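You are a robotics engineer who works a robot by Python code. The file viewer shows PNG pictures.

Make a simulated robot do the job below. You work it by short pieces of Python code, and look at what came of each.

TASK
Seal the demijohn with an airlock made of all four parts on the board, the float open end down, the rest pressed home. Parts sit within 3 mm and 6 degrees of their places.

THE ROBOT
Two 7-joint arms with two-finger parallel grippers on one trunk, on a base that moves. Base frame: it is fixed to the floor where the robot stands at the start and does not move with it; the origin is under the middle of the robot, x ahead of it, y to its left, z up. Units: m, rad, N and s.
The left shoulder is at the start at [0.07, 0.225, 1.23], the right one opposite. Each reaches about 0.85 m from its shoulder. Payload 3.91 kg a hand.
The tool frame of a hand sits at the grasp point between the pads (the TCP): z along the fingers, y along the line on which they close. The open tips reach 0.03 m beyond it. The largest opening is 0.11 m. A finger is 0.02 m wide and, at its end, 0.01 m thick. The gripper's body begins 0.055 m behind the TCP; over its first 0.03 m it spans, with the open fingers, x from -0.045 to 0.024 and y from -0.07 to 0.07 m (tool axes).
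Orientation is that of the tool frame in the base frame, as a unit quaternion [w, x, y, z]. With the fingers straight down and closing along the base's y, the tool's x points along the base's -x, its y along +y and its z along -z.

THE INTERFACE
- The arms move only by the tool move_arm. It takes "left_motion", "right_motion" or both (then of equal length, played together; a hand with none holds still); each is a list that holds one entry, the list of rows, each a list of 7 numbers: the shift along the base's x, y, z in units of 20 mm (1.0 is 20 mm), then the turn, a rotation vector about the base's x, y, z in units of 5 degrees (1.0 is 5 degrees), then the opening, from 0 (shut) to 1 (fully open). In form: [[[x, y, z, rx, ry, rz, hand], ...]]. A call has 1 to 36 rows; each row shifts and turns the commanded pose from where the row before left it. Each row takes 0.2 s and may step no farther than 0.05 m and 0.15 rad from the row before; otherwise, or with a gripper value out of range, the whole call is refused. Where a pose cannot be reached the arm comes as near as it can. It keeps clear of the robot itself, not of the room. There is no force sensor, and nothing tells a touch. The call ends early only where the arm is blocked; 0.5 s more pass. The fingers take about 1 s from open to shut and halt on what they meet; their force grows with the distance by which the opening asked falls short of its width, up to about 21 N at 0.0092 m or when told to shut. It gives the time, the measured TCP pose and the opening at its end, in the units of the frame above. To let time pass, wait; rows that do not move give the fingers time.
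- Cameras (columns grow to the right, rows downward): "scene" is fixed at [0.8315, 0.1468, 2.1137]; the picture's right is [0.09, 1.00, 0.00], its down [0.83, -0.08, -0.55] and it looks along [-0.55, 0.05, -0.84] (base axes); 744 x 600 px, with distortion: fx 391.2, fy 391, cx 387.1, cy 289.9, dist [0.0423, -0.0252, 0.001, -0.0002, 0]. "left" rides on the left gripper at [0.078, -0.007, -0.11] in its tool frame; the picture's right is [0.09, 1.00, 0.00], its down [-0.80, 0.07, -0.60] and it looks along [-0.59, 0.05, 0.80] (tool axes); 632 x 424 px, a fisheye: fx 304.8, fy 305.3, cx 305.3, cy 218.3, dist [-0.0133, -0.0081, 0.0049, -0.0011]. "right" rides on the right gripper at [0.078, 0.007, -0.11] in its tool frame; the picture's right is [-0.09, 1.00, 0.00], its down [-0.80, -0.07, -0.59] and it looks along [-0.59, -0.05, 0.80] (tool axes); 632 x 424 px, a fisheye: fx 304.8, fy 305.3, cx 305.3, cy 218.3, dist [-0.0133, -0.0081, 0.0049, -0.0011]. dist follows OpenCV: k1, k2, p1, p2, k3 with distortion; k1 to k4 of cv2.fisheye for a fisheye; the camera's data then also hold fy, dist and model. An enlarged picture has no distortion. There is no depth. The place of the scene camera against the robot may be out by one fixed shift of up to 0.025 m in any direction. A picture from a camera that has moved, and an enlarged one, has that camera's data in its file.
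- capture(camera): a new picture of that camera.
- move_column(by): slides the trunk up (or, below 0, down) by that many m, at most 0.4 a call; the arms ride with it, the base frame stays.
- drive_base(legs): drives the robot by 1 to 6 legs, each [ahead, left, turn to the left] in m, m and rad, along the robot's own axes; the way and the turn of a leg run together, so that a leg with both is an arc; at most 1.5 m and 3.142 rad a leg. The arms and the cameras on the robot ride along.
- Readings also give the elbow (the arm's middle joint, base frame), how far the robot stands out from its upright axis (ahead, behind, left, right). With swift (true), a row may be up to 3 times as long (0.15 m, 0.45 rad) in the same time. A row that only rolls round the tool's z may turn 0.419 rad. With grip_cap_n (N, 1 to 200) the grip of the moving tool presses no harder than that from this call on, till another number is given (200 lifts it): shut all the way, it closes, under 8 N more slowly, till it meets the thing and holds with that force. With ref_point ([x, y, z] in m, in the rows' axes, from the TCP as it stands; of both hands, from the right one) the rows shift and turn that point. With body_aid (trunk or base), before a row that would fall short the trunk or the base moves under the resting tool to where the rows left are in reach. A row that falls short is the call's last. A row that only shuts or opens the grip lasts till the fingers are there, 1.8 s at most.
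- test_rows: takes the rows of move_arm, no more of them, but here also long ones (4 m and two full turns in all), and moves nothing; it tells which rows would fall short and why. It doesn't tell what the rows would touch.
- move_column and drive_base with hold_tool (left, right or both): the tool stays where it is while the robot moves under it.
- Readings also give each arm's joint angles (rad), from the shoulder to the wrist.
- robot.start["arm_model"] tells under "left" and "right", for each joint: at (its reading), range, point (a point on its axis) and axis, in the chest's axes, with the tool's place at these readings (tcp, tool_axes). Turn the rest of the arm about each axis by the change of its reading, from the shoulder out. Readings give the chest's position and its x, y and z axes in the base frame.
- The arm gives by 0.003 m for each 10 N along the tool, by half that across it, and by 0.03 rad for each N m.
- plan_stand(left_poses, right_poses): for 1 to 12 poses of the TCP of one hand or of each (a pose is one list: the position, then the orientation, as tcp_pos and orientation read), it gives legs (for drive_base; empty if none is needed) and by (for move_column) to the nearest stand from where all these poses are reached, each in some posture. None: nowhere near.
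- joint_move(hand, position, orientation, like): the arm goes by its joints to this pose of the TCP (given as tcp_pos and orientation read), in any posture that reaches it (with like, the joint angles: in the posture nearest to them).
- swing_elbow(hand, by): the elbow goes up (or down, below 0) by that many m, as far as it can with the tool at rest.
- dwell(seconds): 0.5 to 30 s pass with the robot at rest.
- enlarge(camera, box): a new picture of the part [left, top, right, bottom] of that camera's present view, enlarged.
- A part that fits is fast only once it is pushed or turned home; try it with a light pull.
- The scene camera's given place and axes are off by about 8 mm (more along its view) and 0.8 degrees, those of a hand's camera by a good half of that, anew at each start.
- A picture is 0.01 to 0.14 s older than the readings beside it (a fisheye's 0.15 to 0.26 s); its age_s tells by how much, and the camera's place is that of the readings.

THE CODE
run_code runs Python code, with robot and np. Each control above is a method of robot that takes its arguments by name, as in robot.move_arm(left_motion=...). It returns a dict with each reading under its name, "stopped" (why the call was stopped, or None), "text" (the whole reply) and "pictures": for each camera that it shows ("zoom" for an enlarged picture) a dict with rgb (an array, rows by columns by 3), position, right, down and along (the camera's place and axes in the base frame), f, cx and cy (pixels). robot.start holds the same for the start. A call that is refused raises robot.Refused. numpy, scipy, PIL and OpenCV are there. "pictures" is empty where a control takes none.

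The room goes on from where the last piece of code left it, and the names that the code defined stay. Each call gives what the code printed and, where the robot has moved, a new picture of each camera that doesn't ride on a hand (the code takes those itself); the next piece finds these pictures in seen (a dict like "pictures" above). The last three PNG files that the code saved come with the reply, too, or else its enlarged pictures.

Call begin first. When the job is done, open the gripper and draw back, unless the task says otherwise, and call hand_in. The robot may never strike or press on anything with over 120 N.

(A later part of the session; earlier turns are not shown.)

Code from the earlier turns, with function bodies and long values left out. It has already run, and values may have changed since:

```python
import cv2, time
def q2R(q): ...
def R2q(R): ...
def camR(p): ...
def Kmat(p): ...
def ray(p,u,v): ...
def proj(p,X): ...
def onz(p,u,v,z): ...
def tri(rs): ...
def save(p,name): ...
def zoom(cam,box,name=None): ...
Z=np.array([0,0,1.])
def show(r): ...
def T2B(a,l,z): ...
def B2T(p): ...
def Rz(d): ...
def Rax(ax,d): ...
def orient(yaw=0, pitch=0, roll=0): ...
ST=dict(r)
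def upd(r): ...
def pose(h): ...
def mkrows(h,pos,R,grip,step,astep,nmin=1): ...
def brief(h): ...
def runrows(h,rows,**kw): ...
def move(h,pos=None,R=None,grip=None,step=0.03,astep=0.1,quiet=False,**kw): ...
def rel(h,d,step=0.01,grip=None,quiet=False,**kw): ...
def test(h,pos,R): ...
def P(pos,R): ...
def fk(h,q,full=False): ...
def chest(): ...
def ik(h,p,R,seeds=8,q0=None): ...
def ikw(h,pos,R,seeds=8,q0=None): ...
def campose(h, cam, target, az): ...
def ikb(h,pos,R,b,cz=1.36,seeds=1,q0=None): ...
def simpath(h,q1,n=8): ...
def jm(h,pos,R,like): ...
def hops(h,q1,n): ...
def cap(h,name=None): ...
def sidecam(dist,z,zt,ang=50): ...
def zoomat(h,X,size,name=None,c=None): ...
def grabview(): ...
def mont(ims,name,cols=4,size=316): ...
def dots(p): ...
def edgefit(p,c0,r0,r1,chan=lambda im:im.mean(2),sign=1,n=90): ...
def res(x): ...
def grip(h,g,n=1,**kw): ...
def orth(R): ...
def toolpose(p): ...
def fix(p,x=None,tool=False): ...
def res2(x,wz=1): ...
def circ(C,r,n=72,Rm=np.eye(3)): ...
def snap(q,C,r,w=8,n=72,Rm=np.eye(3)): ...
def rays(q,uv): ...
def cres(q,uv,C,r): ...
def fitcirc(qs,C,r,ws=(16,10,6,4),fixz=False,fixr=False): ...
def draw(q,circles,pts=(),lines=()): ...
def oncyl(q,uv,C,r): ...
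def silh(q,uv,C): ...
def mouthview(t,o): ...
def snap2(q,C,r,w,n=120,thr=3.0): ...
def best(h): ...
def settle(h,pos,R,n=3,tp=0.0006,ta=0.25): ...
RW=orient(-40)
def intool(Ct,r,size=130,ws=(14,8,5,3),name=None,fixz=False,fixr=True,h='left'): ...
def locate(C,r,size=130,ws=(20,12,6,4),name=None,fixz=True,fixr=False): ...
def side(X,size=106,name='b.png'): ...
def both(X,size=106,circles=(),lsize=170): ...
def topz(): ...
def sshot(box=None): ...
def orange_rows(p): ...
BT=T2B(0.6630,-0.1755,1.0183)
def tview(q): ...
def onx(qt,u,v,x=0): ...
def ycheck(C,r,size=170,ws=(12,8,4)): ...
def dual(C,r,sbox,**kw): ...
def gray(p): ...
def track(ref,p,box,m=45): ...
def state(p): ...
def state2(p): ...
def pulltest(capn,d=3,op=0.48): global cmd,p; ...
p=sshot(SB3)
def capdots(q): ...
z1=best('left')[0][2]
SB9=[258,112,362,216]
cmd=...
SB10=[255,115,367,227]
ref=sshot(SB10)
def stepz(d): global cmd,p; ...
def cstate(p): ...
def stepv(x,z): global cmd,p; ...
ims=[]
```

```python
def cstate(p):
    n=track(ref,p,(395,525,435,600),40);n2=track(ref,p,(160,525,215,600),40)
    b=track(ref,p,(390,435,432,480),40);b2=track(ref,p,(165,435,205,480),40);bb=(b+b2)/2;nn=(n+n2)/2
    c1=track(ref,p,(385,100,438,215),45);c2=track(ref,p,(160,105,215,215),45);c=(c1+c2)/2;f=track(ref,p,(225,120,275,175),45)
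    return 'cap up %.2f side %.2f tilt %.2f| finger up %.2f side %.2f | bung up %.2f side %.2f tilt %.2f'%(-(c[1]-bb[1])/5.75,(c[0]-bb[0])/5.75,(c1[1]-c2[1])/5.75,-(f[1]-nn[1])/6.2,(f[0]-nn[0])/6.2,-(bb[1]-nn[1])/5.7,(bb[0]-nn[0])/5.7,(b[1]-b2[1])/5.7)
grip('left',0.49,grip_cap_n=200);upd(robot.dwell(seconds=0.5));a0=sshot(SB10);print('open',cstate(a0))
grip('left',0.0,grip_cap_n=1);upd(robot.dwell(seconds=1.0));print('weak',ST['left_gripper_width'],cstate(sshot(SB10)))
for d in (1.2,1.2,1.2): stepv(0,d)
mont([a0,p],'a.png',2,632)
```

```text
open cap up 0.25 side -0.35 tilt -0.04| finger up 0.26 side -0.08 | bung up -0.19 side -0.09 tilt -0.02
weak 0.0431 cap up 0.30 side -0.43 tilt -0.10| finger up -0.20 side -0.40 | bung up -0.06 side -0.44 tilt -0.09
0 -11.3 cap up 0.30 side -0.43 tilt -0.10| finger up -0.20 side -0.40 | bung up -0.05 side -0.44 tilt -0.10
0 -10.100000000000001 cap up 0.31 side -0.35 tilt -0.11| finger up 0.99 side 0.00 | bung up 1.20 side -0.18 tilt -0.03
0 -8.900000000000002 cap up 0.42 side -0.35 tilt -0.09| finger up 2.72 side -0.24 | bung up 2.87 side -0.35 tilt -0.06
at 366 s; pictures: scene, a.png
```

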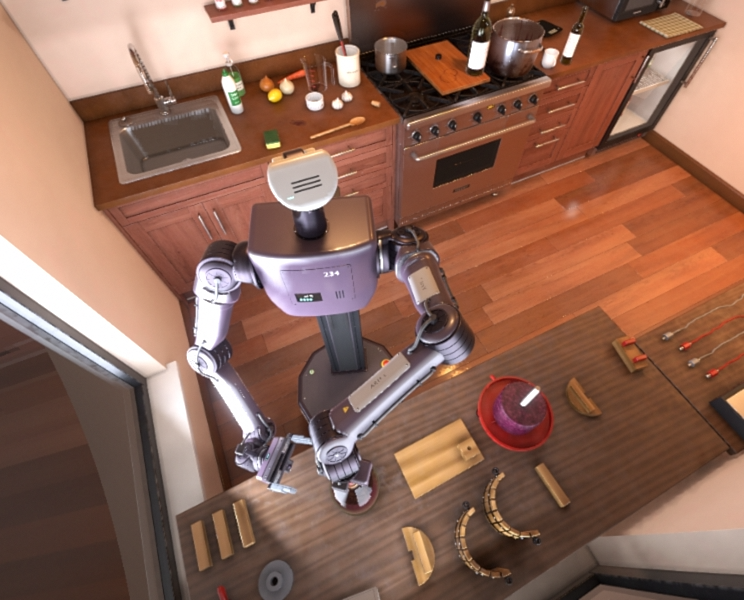

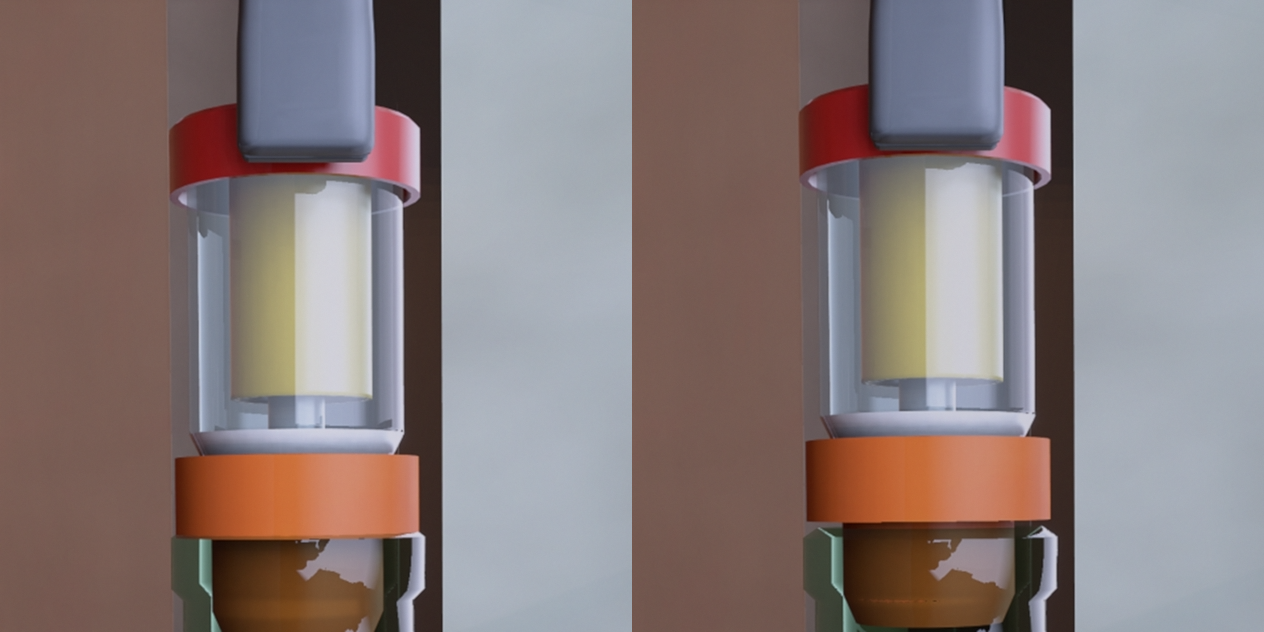

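```python
stepv(0,-3.2)
grip('left',0.62,grip_cap_n=200);upd(robot.dwell(seconds=0.5));print('open',cstate(sshot(SB10)))
rel('left',[0,0,0.05],step=0.012)
def pitched(yaw,pit):
    R=orient(yaw);return Rax(R[:,1],-pit)@R
FL=T2B(0.6632,-0.1758,1.0165)
qn=np.array(ST['left_joint angles'])
for yaw in (-40,-55):
  for pit in (60,75,90):
    R=pitched(yaw,pit)
    print(yaw,pit,B2T(R[:,2]),ikw('left',FL-R[:,2]*0.012,R,1,qn),ikw('left',FL-R[:,2]*0.09,R,1,qn))
```

```text
0 -12.100000000000001 cap up 0.32 side -0.43 tilt -0.14| finger up -0.23 side -0.16 | bung up -0.08 side -0.26 tilt -0.10
open cap up 0.22 side -0.17 tilt -0.02| finger up 2.28 side 0.16 | bung up -0.16 side 0.18 tilt 0.03
left T[ 0.6632 -0.1756  1.1457] z-axis[ 0.0047  0.0042 -1.    ] y[0.6362 0.7715 0.0062] w=0.0683 j=[ 2.    0.16 -2.03  1.42 -1.26  0.47  2.47] elb[0.57 0.1  1.48] t=370.2
-40 60 [ 0.6634 -0.5567 -0.5   ] [(0.54, [0.68, 0.75, -1.42, 1.98, 0.3, -0.87, 0.98], [0.51, 0.29, 1.18])] [(0.26, [0.78, 0.92, -1.62, 2.25, 0.51, -0.97, 0.9], [0.51, 0.33, 1.21])]
-40 75 [ 0.7399 -0.6209 -0.2588] [(0.62, [0.77, 0.7, -1.74, 1.87, 0.85, -0.64, 0.8], [0.52, 0.27, 1.18])] []
-40 90 [ 0.766  -0.6428  0.    ] [] []
-55 60 [ 0.4967 -0.7094 -0.5   ] [(0.55, [0.57, 0.83, -1.18, 1.97, -0.06, -0.57, 1.0], [0.49, 0.32, 1.18])] [(0.27, [0.45, 1.06, -1.08, 2.24, -0.06, -0.6, 1.03], [0.46, 0.37, 1.22])]
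-55 75 [ 0.554  -0.7912 -0.2588] [(0.63, [0.66, 0.84, -1.51, 1.89, 0.45, -0.33, 0.88], [0.5, 0.31, 1.19])] [(0.38, [0.28, 1.04, -1.19, 2.13, 0.42, -0.27, 0.72], [0.44, 0.38, 1.2])]
-55 90 [ 0.5736 -0.8192  0.    ] [(0.78, [0.41, 0.74, -1.33, 1.73, 0.62, 0.01, 0.72], [0.46, 0.3, 1.14])] [(0.6, [0.18, 0.91, -1.23, 1.91, 0.66, 0.1, 0.65], [0.42, 0.36, 1.16])]
at 370 s; pictures: scene, 817_zoom.png, 820_zoom.png
```

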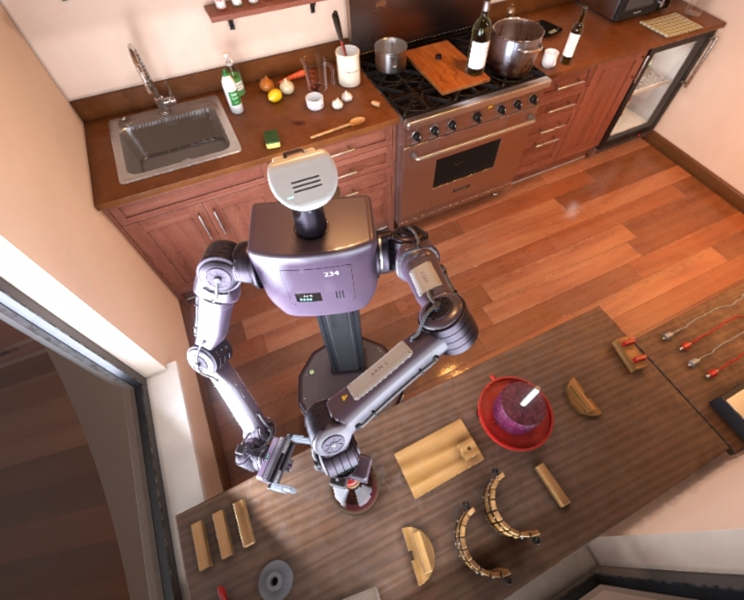

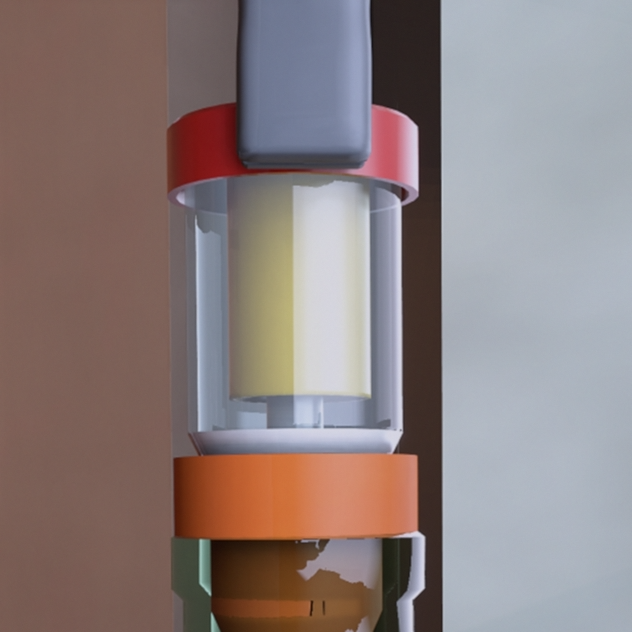

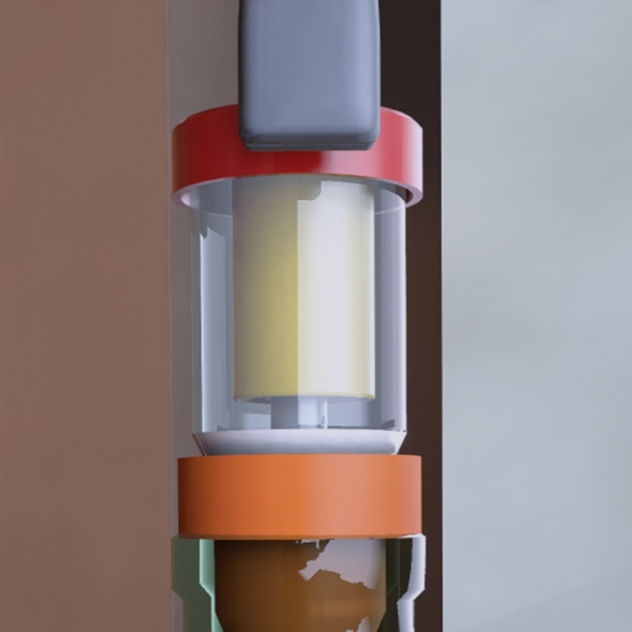

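```python
RH=pitched(-55,80);zH=RH[:,2];hdir=np.array([zH[0],zH[1],0]);hdir/=np.linalg.norm(hdir)
FL=T2B(0.6632,-0.1758,1.0188)
way=[(FL-hdir*0.07+[0,0,0.13],pitched(-50,15)),(FL-hdir*0.09+[0,0,0.09],pitched(-55,50)),(FL-hdir*0.10+[0,0,0.05],pitched(-55,72)),(FL-zH*0.095,RH)]
for P_,R_ in way:
    t=test('left',P_,R_);print(t)
    if 'every row' not in t: break
    r=move('left',P_,R_,grip=0.7,step=0.02,astep=0.08)
    if r['stopped']: break
upd(robot.dwell(seconds=0.5))
c=cap('left','l.png');c=cap('right','r.png')
```

```text
every row is in reach
left T[ 0.6241 -0.1193  1.1471] z-axis[ 0.1561 -0.1983 -0.9676] y[ 0.7675  0.6411 -0.0076] w=0.0770 j=[ 2.08  0.54 -2.    1.99 -1.09  0.13  2.5 ] elb[0.57 0.21 1.48] t=371.6
every row is in reach
left T[ 0.6123 -0.1009  1.111 ] z-axis[ 0.4412 -0.6237 -0.6453] y[0.8191 0.5737 0.0055] w=0.0770 j=[ 1.83  1.02 -2.18  2.36 -0.36 -0.62  1.88] elb[0.55 0.34 1.39] t=373.7
every row is in reach
left T[ 0.6046 -0.0943  1.0671] z-axis[ 0.5455 -0.7815 -0.3028] y[ 0.82    0.5724 -0.0003] w=0.0770 j=[ 1.18  1.09 -2.16  2.25  0.68 -0.45  0.95] elb[0.52 0.36 1.29] t=375.9
every row is in reach
left T[ 0.6097 -0.0995  1.0354] z-axis[ 0.5597 -0.8098 -0.1761] y[ 0.8218  0.5697 -0.0078] w=0.0770 j=[ 1.03  0.97 -2.17  2.06  0.91 -0.29  0.89] elb[0.53 0.33 1.25] t=376.7
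at 377 s; pictures: scene, l.png, r.png
```

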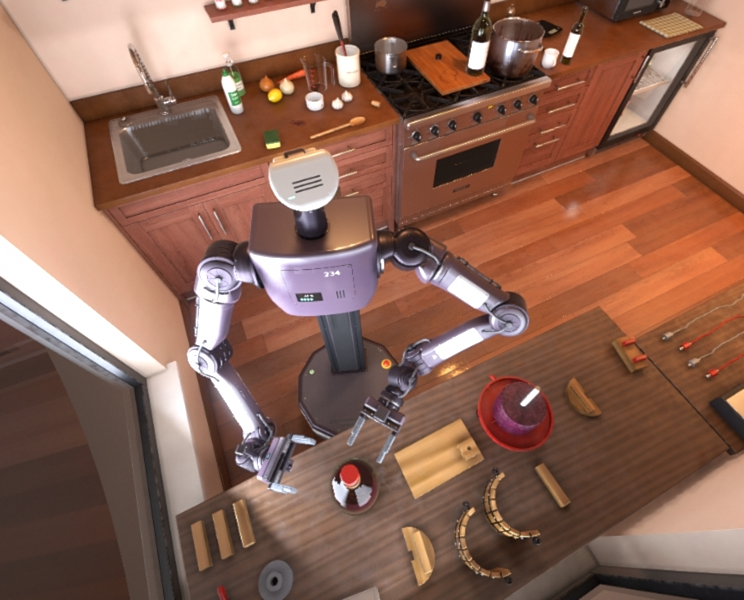

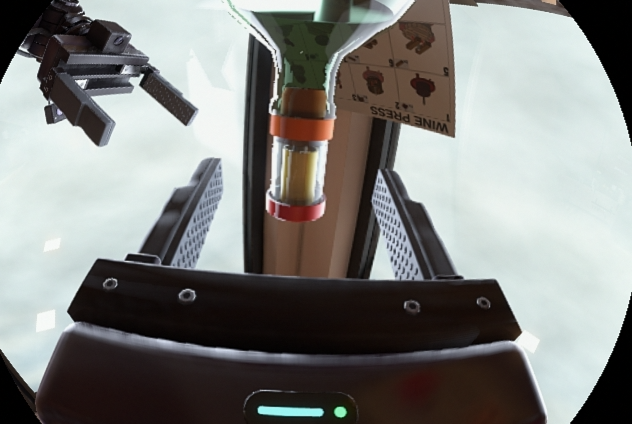

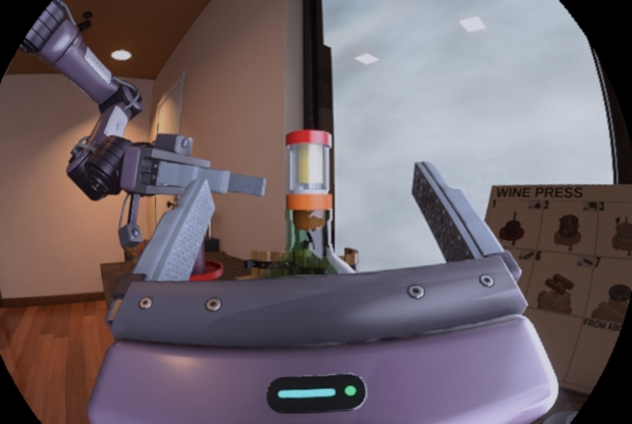

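```python
def flange_y():
    upd(robot.dwell(seconds=0.5))
    p_,R_=best('left');Cf=R_.T@(FL-[0,0,0.0075]-p_)
    c=cap('left');u,v=proj(fix(c,tool=True),Cf)[0];z=zoom('left',[u-85,v-85,u+85,v+85]);z['tcp'],z['Rt']=pose('left');z['hand']='left'
    q=fix(z,tool=True)
    Rm=R_.T
    # fit the flange's two edge circles for a sideways shift
    im=draw(q,[(R_.T@(FL-[0,0,0.0005]-p_),0.0213,Rm),(R_.T@(FL-[0,0,0.0145]-p_),0.0213,Rm)],[Cf])
    print('expected in tool',Cf*1000)
    return q,im,Cf
move('left',FL-zH*0.045,RH,step=0.012)
q,im,Cf=flange_y()
mont([im,sshot(SB10)],'a.png',2,632)
```

```text
left T[ 0.6371 -0.1397  1.0272] z-axis[ 0.5702 -0.803  -0.1733] y[0.8157 0.5785 0.003 ] w=0.0770 j=[ 1.03  0.85 -2.08  1.93  0.85 -0.35  0.96] elb[0.54 0.31 1.24] t=378.8
expected in tool [ 8.3661  0.1606 45.9944]
at 379 s; pictures: scene, a.png
```

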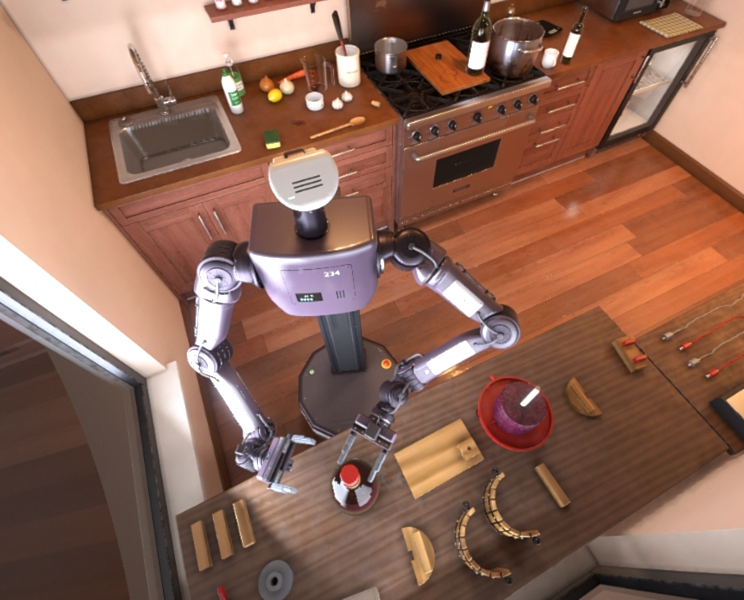

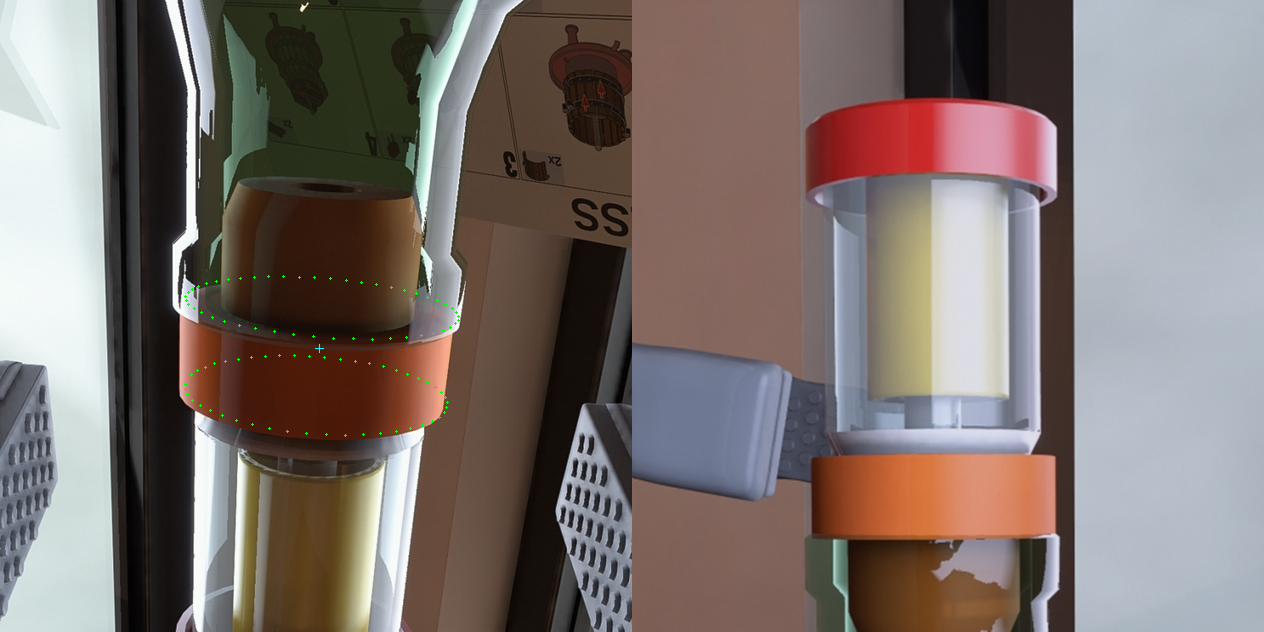

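```python
rel('left',zH*0.035-RH[:,1]*0.0005,step=0.007)
grip('left',0.48)
q,im,Cf=flange_y()
mont([im,sshot(SB10)],'a.png',2,632)
```

```text
left T[ 0.6563 -0.169   1.0215] z-axis[ 0.5702 -0.803  -0.1733] y[0.8157 0.5785 0.003 ] w=0.0770 j=[ 1.04  0.75 -2.05  1.82  0.8  -0.38  1.03] elb[0.55 0.28 1.23] t=381.1
expected in tool [ 7.9685  1.4421 10.6269]
at 383 s; pictures: scene, a.png
```

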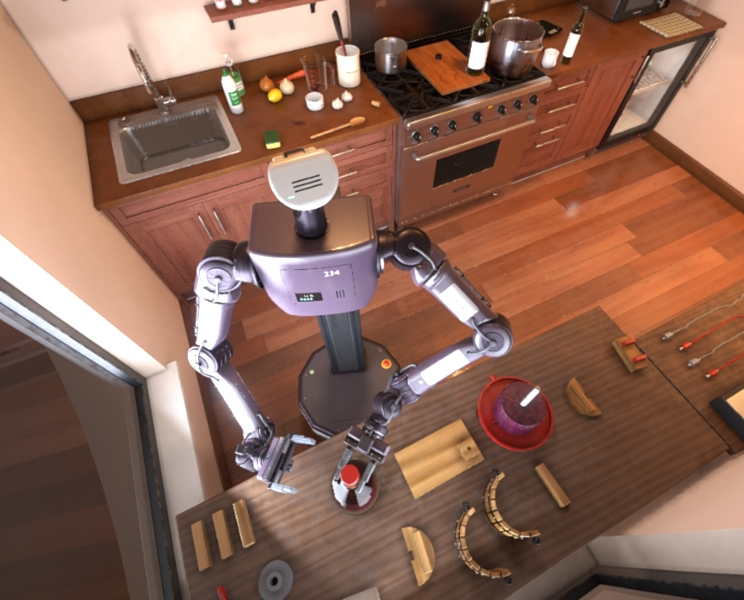

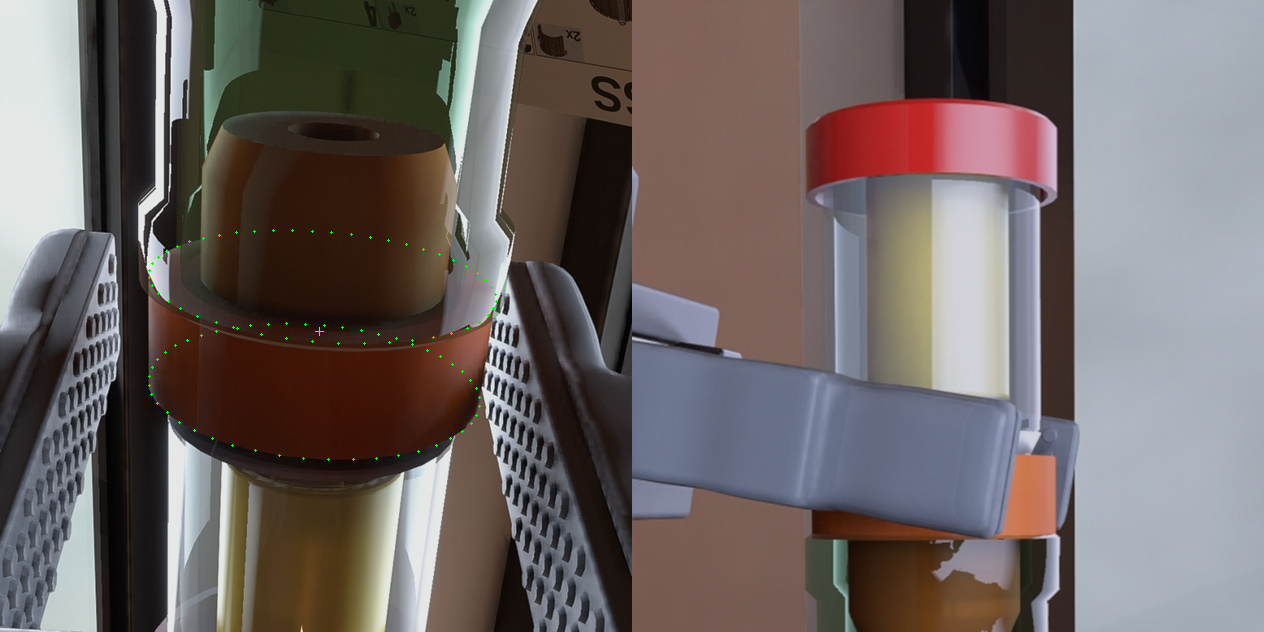

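```python
rel('left',RH[:,1]*0.0014,step=0.003)
q,im,Cf=flange_y()
ref2=sshot(SB10)
def hstate(p):
    n=(track(ref2,p,(395,548,435,615),30)+track(ref2,p,(165,548,215,615),30))/2
    c1=track(ref2,p,(385,100,438,215),45);c2=track(ref2,p,(160,105,215,215),45);c=(c1+c2)/2;f=track(ref2,p,(150,350,230,400),45)
    return 'cap-neck up %.2f side %.2f tilt %.2f| finger up %.2f | neck px %.1f %.1f'%(-(c[1]-n[1])/5.75,(c[0]-n[0])/5.75,(c1[1]-c2[1])/5.75,-(f[1]-n[1])/6.2,*n)
def steph(z):
    global cmd,p
    rel('left',[0,0,z/1000],step=0.0015,quiet=True);cmd+=z;upd(robot.dwell(seconds=0.5));p=sshot(SB10);print(round(cmd,1),hstate(p),round((best('left')[0][2]-z1)*1000,1),ST['chest position'])
if abs(Cf[1])<0.001:
    z1=best('left')[0][2];cmd=0
    grip('left',0.0,grip_cap_n=200);upd(robot.dwell(seconds=0.5));print(ST['left_gripper_width'],hstate(sshot(SB10)))
    for d in (-2,-2,-2): steph(d)
    a1=p
    steph(4.5)
    grip('left',0.48);upd(robot.dwell(seconds=0.5));p=sshot(SB10);print('open',hstate(p))
    mont([im,a1,p],'a.png',3,560)
```

```text
left T[ 0.6576 -0.167   1.0201] z-axis[ 0.5702 -0.803  -0.1733] y[0.8157 0.5785 0.003 ] w=0.0528 j=[ 1.04  0.76 -2.05  1.82  0.8  -0.37  1.03] elb[0.56 0.28 1.23] t=383.3
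expected in tool [ 7.6868 -0.4397 11.0038]
0.042 cap-neck up 0.00 side -0.17 tilt 0.06| finger up -0.32 | neck px -1.0 -0.3
-2 cap-neck up 0.12 side -0.26 tilt -0.02| finger up -0.20 | neck px 0.5 0.8 -0.8 [0.1605, 0.0361, 1.3571]
-4 cap-neck up 0.03 side -0.26 tilt -0.01| finger up -0.36 | neck px 4.0 1.6 -0.1 [0.1608, 0.0353, 1.357]
-6 cap-neck up 0.09 side -0.17 tilt 0.05| finger up -0.33 | neck px 3.5 2.9 -0.5 [0.1588, 0.0355, 1.3561]
-1.5 cap-neck up 0.10 side -0.09 tilt 0.08| finger up -0.27 | neck px 0.5 2.7 -0.2 [0.1598, 0.0355, 1.3561]
open cap-neck up 0.23 side -0.17 tilt 0.01| finger up -0.80 | neck px -1.0 -0.3
at 392 s; pictures: scene, a.png
```

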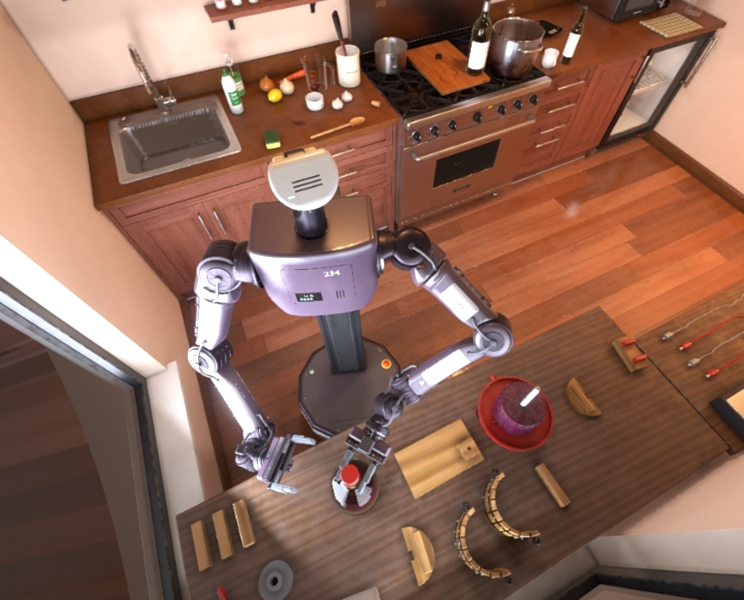

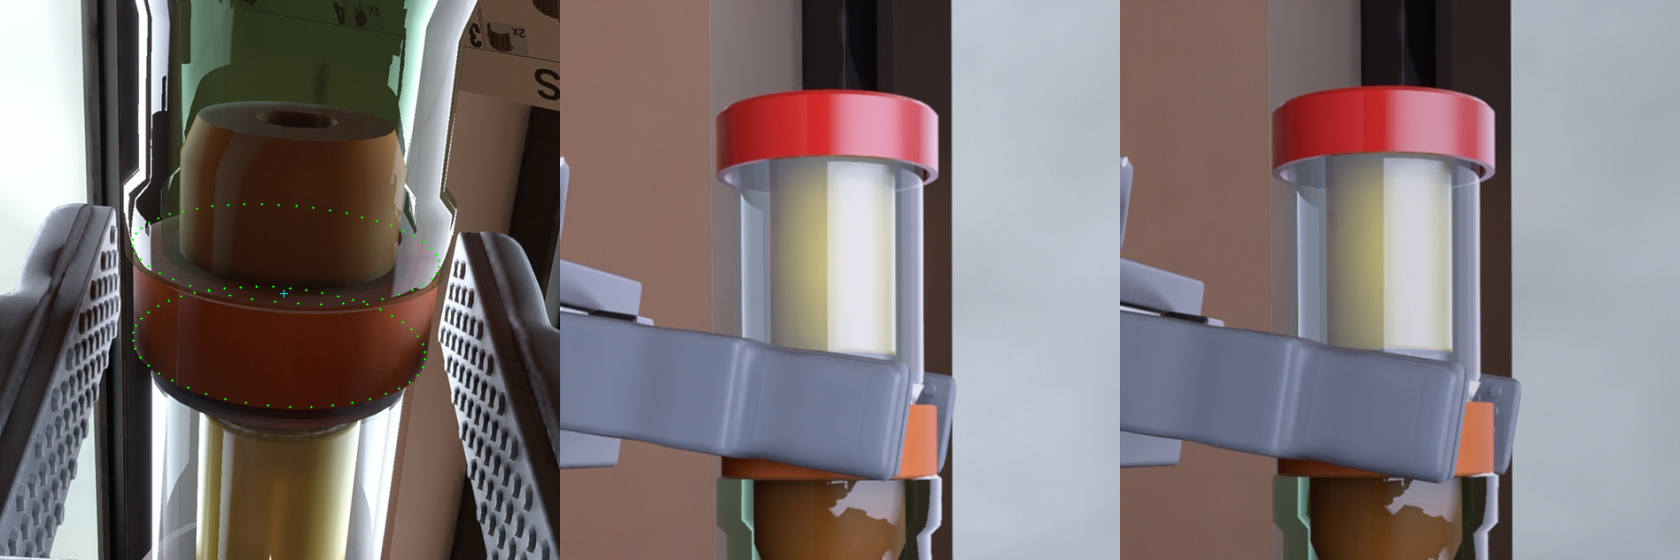

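```python
steph(1.2)
grip('left',0.0,grip_cap_n=1);upd(robot.dwell(seconds=1.0));print(ST['left_gripper_width'],hstate(sshot(SB10)))
for d in (1.5,1.5,1.5): steph(d)
a1=p
grip('left',0.6,grip_cap_n=200);upd(robot.dwell(seconds=0.5));p=sshot(SB10);print('open',hstate(p))
mont([a1,p],'a.png',2,632)
```

```text
-0.3 cap-neck up 0.19 side -0.17 tilt 0.05| finger up 0.35 | neck px 0.0 0.2 0.9 [0.1619, 0.0358, 1.3564]
0.043 cap-neck up 0.03 side -0.26 tilt -0.01| finger up 0.15 | neck px -1.0 -0.1
1.2 cap-neck up 0.03 side -0.26 tilt 0.00| finger up 0.30 | neck px -1.0 -0.1 0.2 [0.1614, 0.0364, 1.3561]
2.7 cap-neck up 0.02 side -0.26 tilt -0.01| finger up 2.57 | neck px -1.0 -0.5 2.1 [0.1613, 0.0365, 1.3561]
4.2 cap-neck up 0.11 side -0.17 tilt 0.03| finger up 4.12 | neck px -0.5 0.5 4.6 [0.161, 0.0364, 1.3561]
open cap-neck up 0.15 side -0.17 tilt 0.04| finger up 4.60 | neck px 0.0 -0.3
at 401 s; pictures: scene, a.png
```

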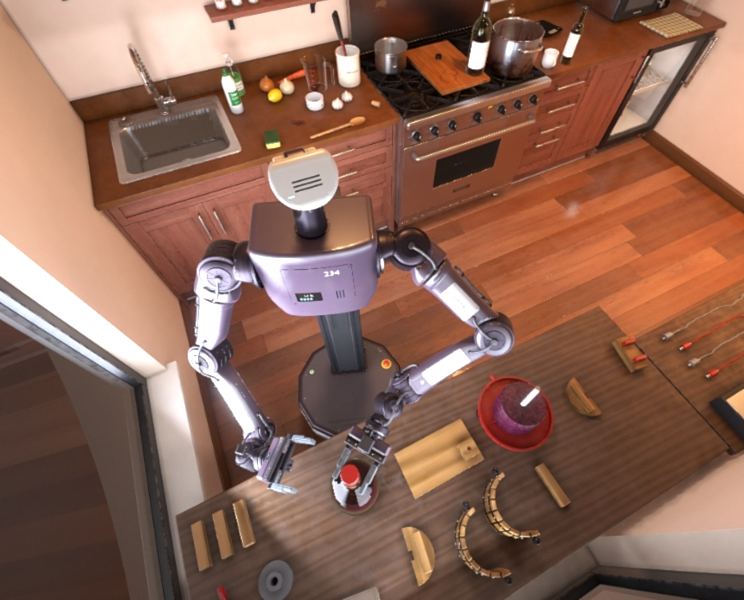

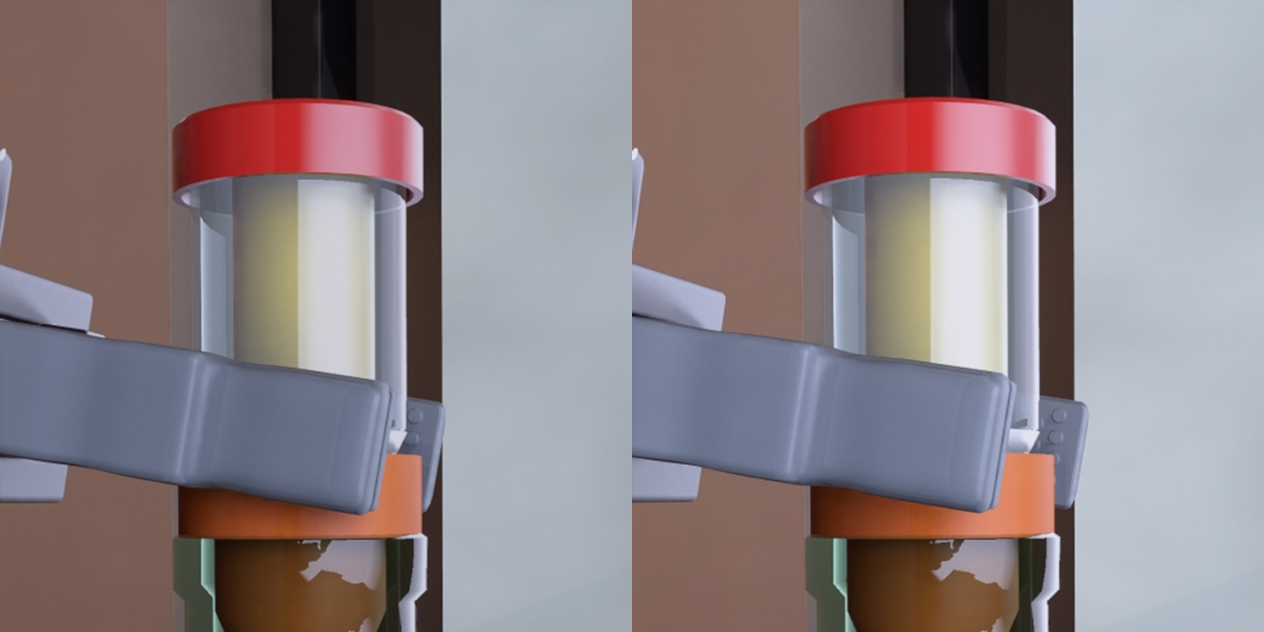

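```python
grip('left',0.75)
rel('left',-zH*0.085,step=0.012)
upd(robot.dwell(seconds=2.0))
s=sshot(SB10);print(cstate(s))
for k in range(2): print(cstate(sshot(SB10)))
c=cap('left');zl=zoomat('left',BT+[0,0,0.02],150,None,fix(c))
# upright re-projection of the left view
q=fix(zl);d=BT+[0,0,0.022]-q['position'];d[2]=0;dist=np.linalg.norm(d);d/=dist;rt=np.cross(d,Z)
uu,vv=np.meshgrid(np.arange(632),np.arange(632));PXM=6000.
W=BT+np.array([0,0,0.022])+((uu-316)/PXM)[...,None]*rt-((vv-316)/PXM)[...,None]*Z
uv=proj(q,W.reshape(-1,3)).astype(np.float32).reshape(632,632,2)
up=cv2.remap(np.asarray(q['rgb']),uv[...,0],uv[...,1],cv2.INTER_LINEAR)
mont([up,s],'a.png',2,632)
```

```text
left T[ 0.6103 -0.0981  1.0395] z-axis[ 0.5693 -0.8043 -0.1702] y[0.8164 0.5774 0.0023] w=0.0826 j=[ 1.02  0.98 -2.16  2.07  0.92 -0.29  0.87] elb[0.53 0.34 1.25] t=404.4
cap up 0.39 side -0.17 tilt -0.05| finger up 0.32 side -5.56 | bung up 0.07 side 0.00 tilt 0.02
cap up 0.39 side -0.17 tilt -0.05| finger up 0.37 side -5.73 | bung up 0.07 side 0.00 tilt 0.02
cap up 0.39 side -0.17 tilt -0.05| finger up 0.33 side -5.73 | bung up 0.07 side 0.00 tilt 0.02
at 406 s; pictures: scene, a.png
```

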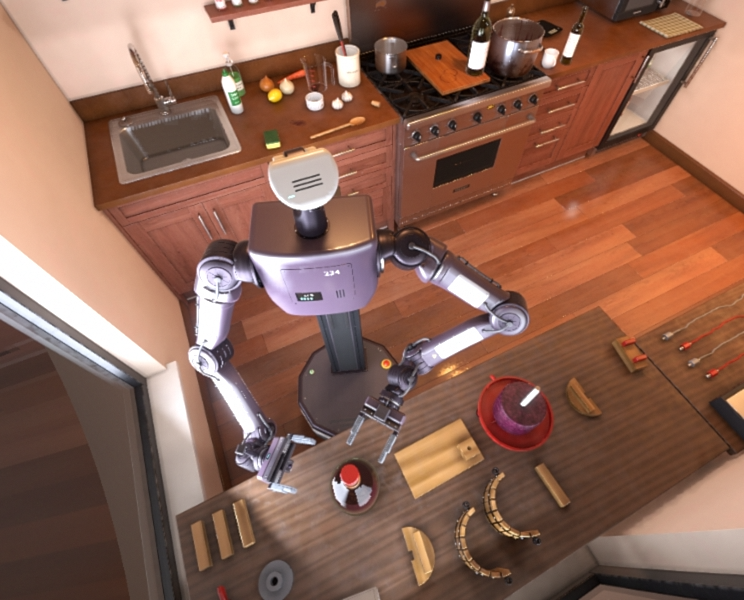

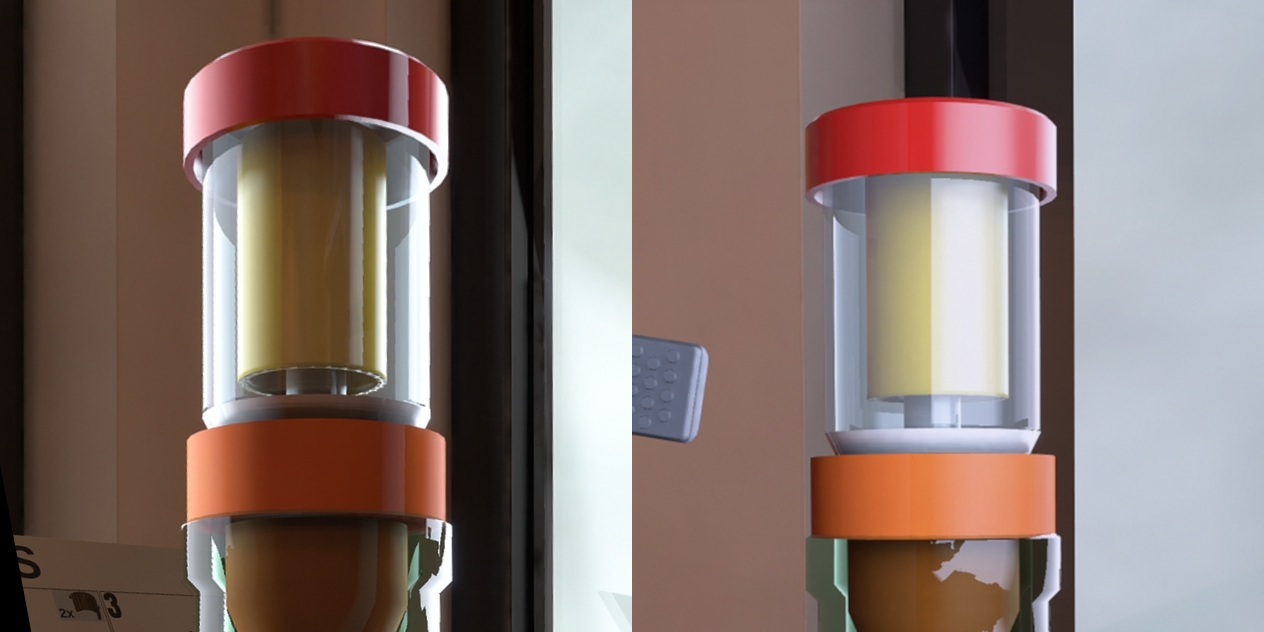

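```python
rel('left',-hdir*0.04+[0,0,0.06],step=0.02,grip=1.0)
move('right',*sidecam(0.36,1.07,1.0),step=0.02)
upd(robot.dwell(seconds=3.0))
c=cap('right');zr=zoomat('right',BT+[0,0,0.01],120,None,c)
zs=zoom('scene',[300,360,620,600])
mont([zr,zs],'a.png',2,700)
print(brief('left'));print(brief('right'))
```

```text
left T[ 0.5858 -0.0654  1.102 ] z-axis[ 0.568  -0.8046 -0.1732] y[0.8172 0.5763 0.0027] w=0.1095 j=[ 1.03  1.22 -2.11  2.34  0.83 -0.27  0.78] elb[0.49 0.39 1.28] t=407.6
right T[ 0.5104 -0.3474  1.0447] z-axis[0.581  0.69   0.4316] y[ 0.737  -0.6711  0.0809] w=0.1099 j=[ 0.45  0.9  -1.44  1.32  1.19  1.1  -1.66] elb[ 0.15 -0.5   1.17] t=409.0
left T[ 0.5867 -0.0676  1.1003] z-axis[ 0.5671 -0.8059 -0.1702] y[0.818  0.5752 0.0021] w=0.1095 j=[ 1.04  1.23 -2.11  2.34  0.82 -0.27  0.78] elb[0.49 0.39 1.29] t=412.0
right T[ 0.5107 -0.347   1.0446] z-axis[0.5827 0.6878 0.4329] y[ 0.7348 -0.6735  0.0809] w=0.1099 j=[ 0.44  0.9  -1.44  1.32  1.19  1.11 -1.66] elb[ 0.16 -0.49  1.18] t=412.0
at 412 s; pictures: scene, a.png
```

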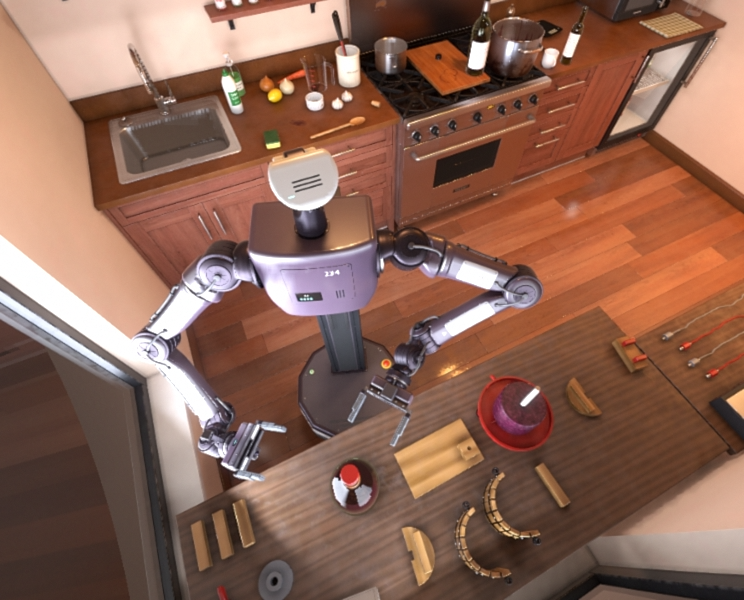

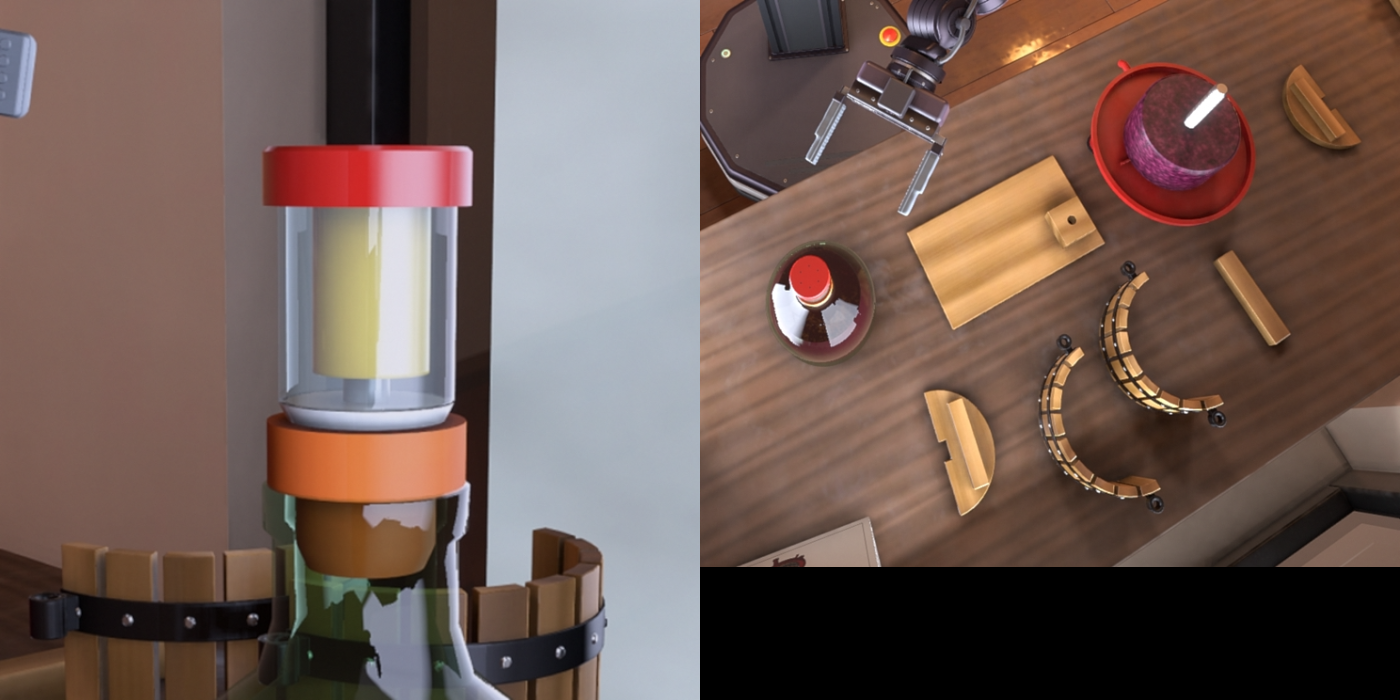

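Request:
hand_in()

```text
Handed in.
```

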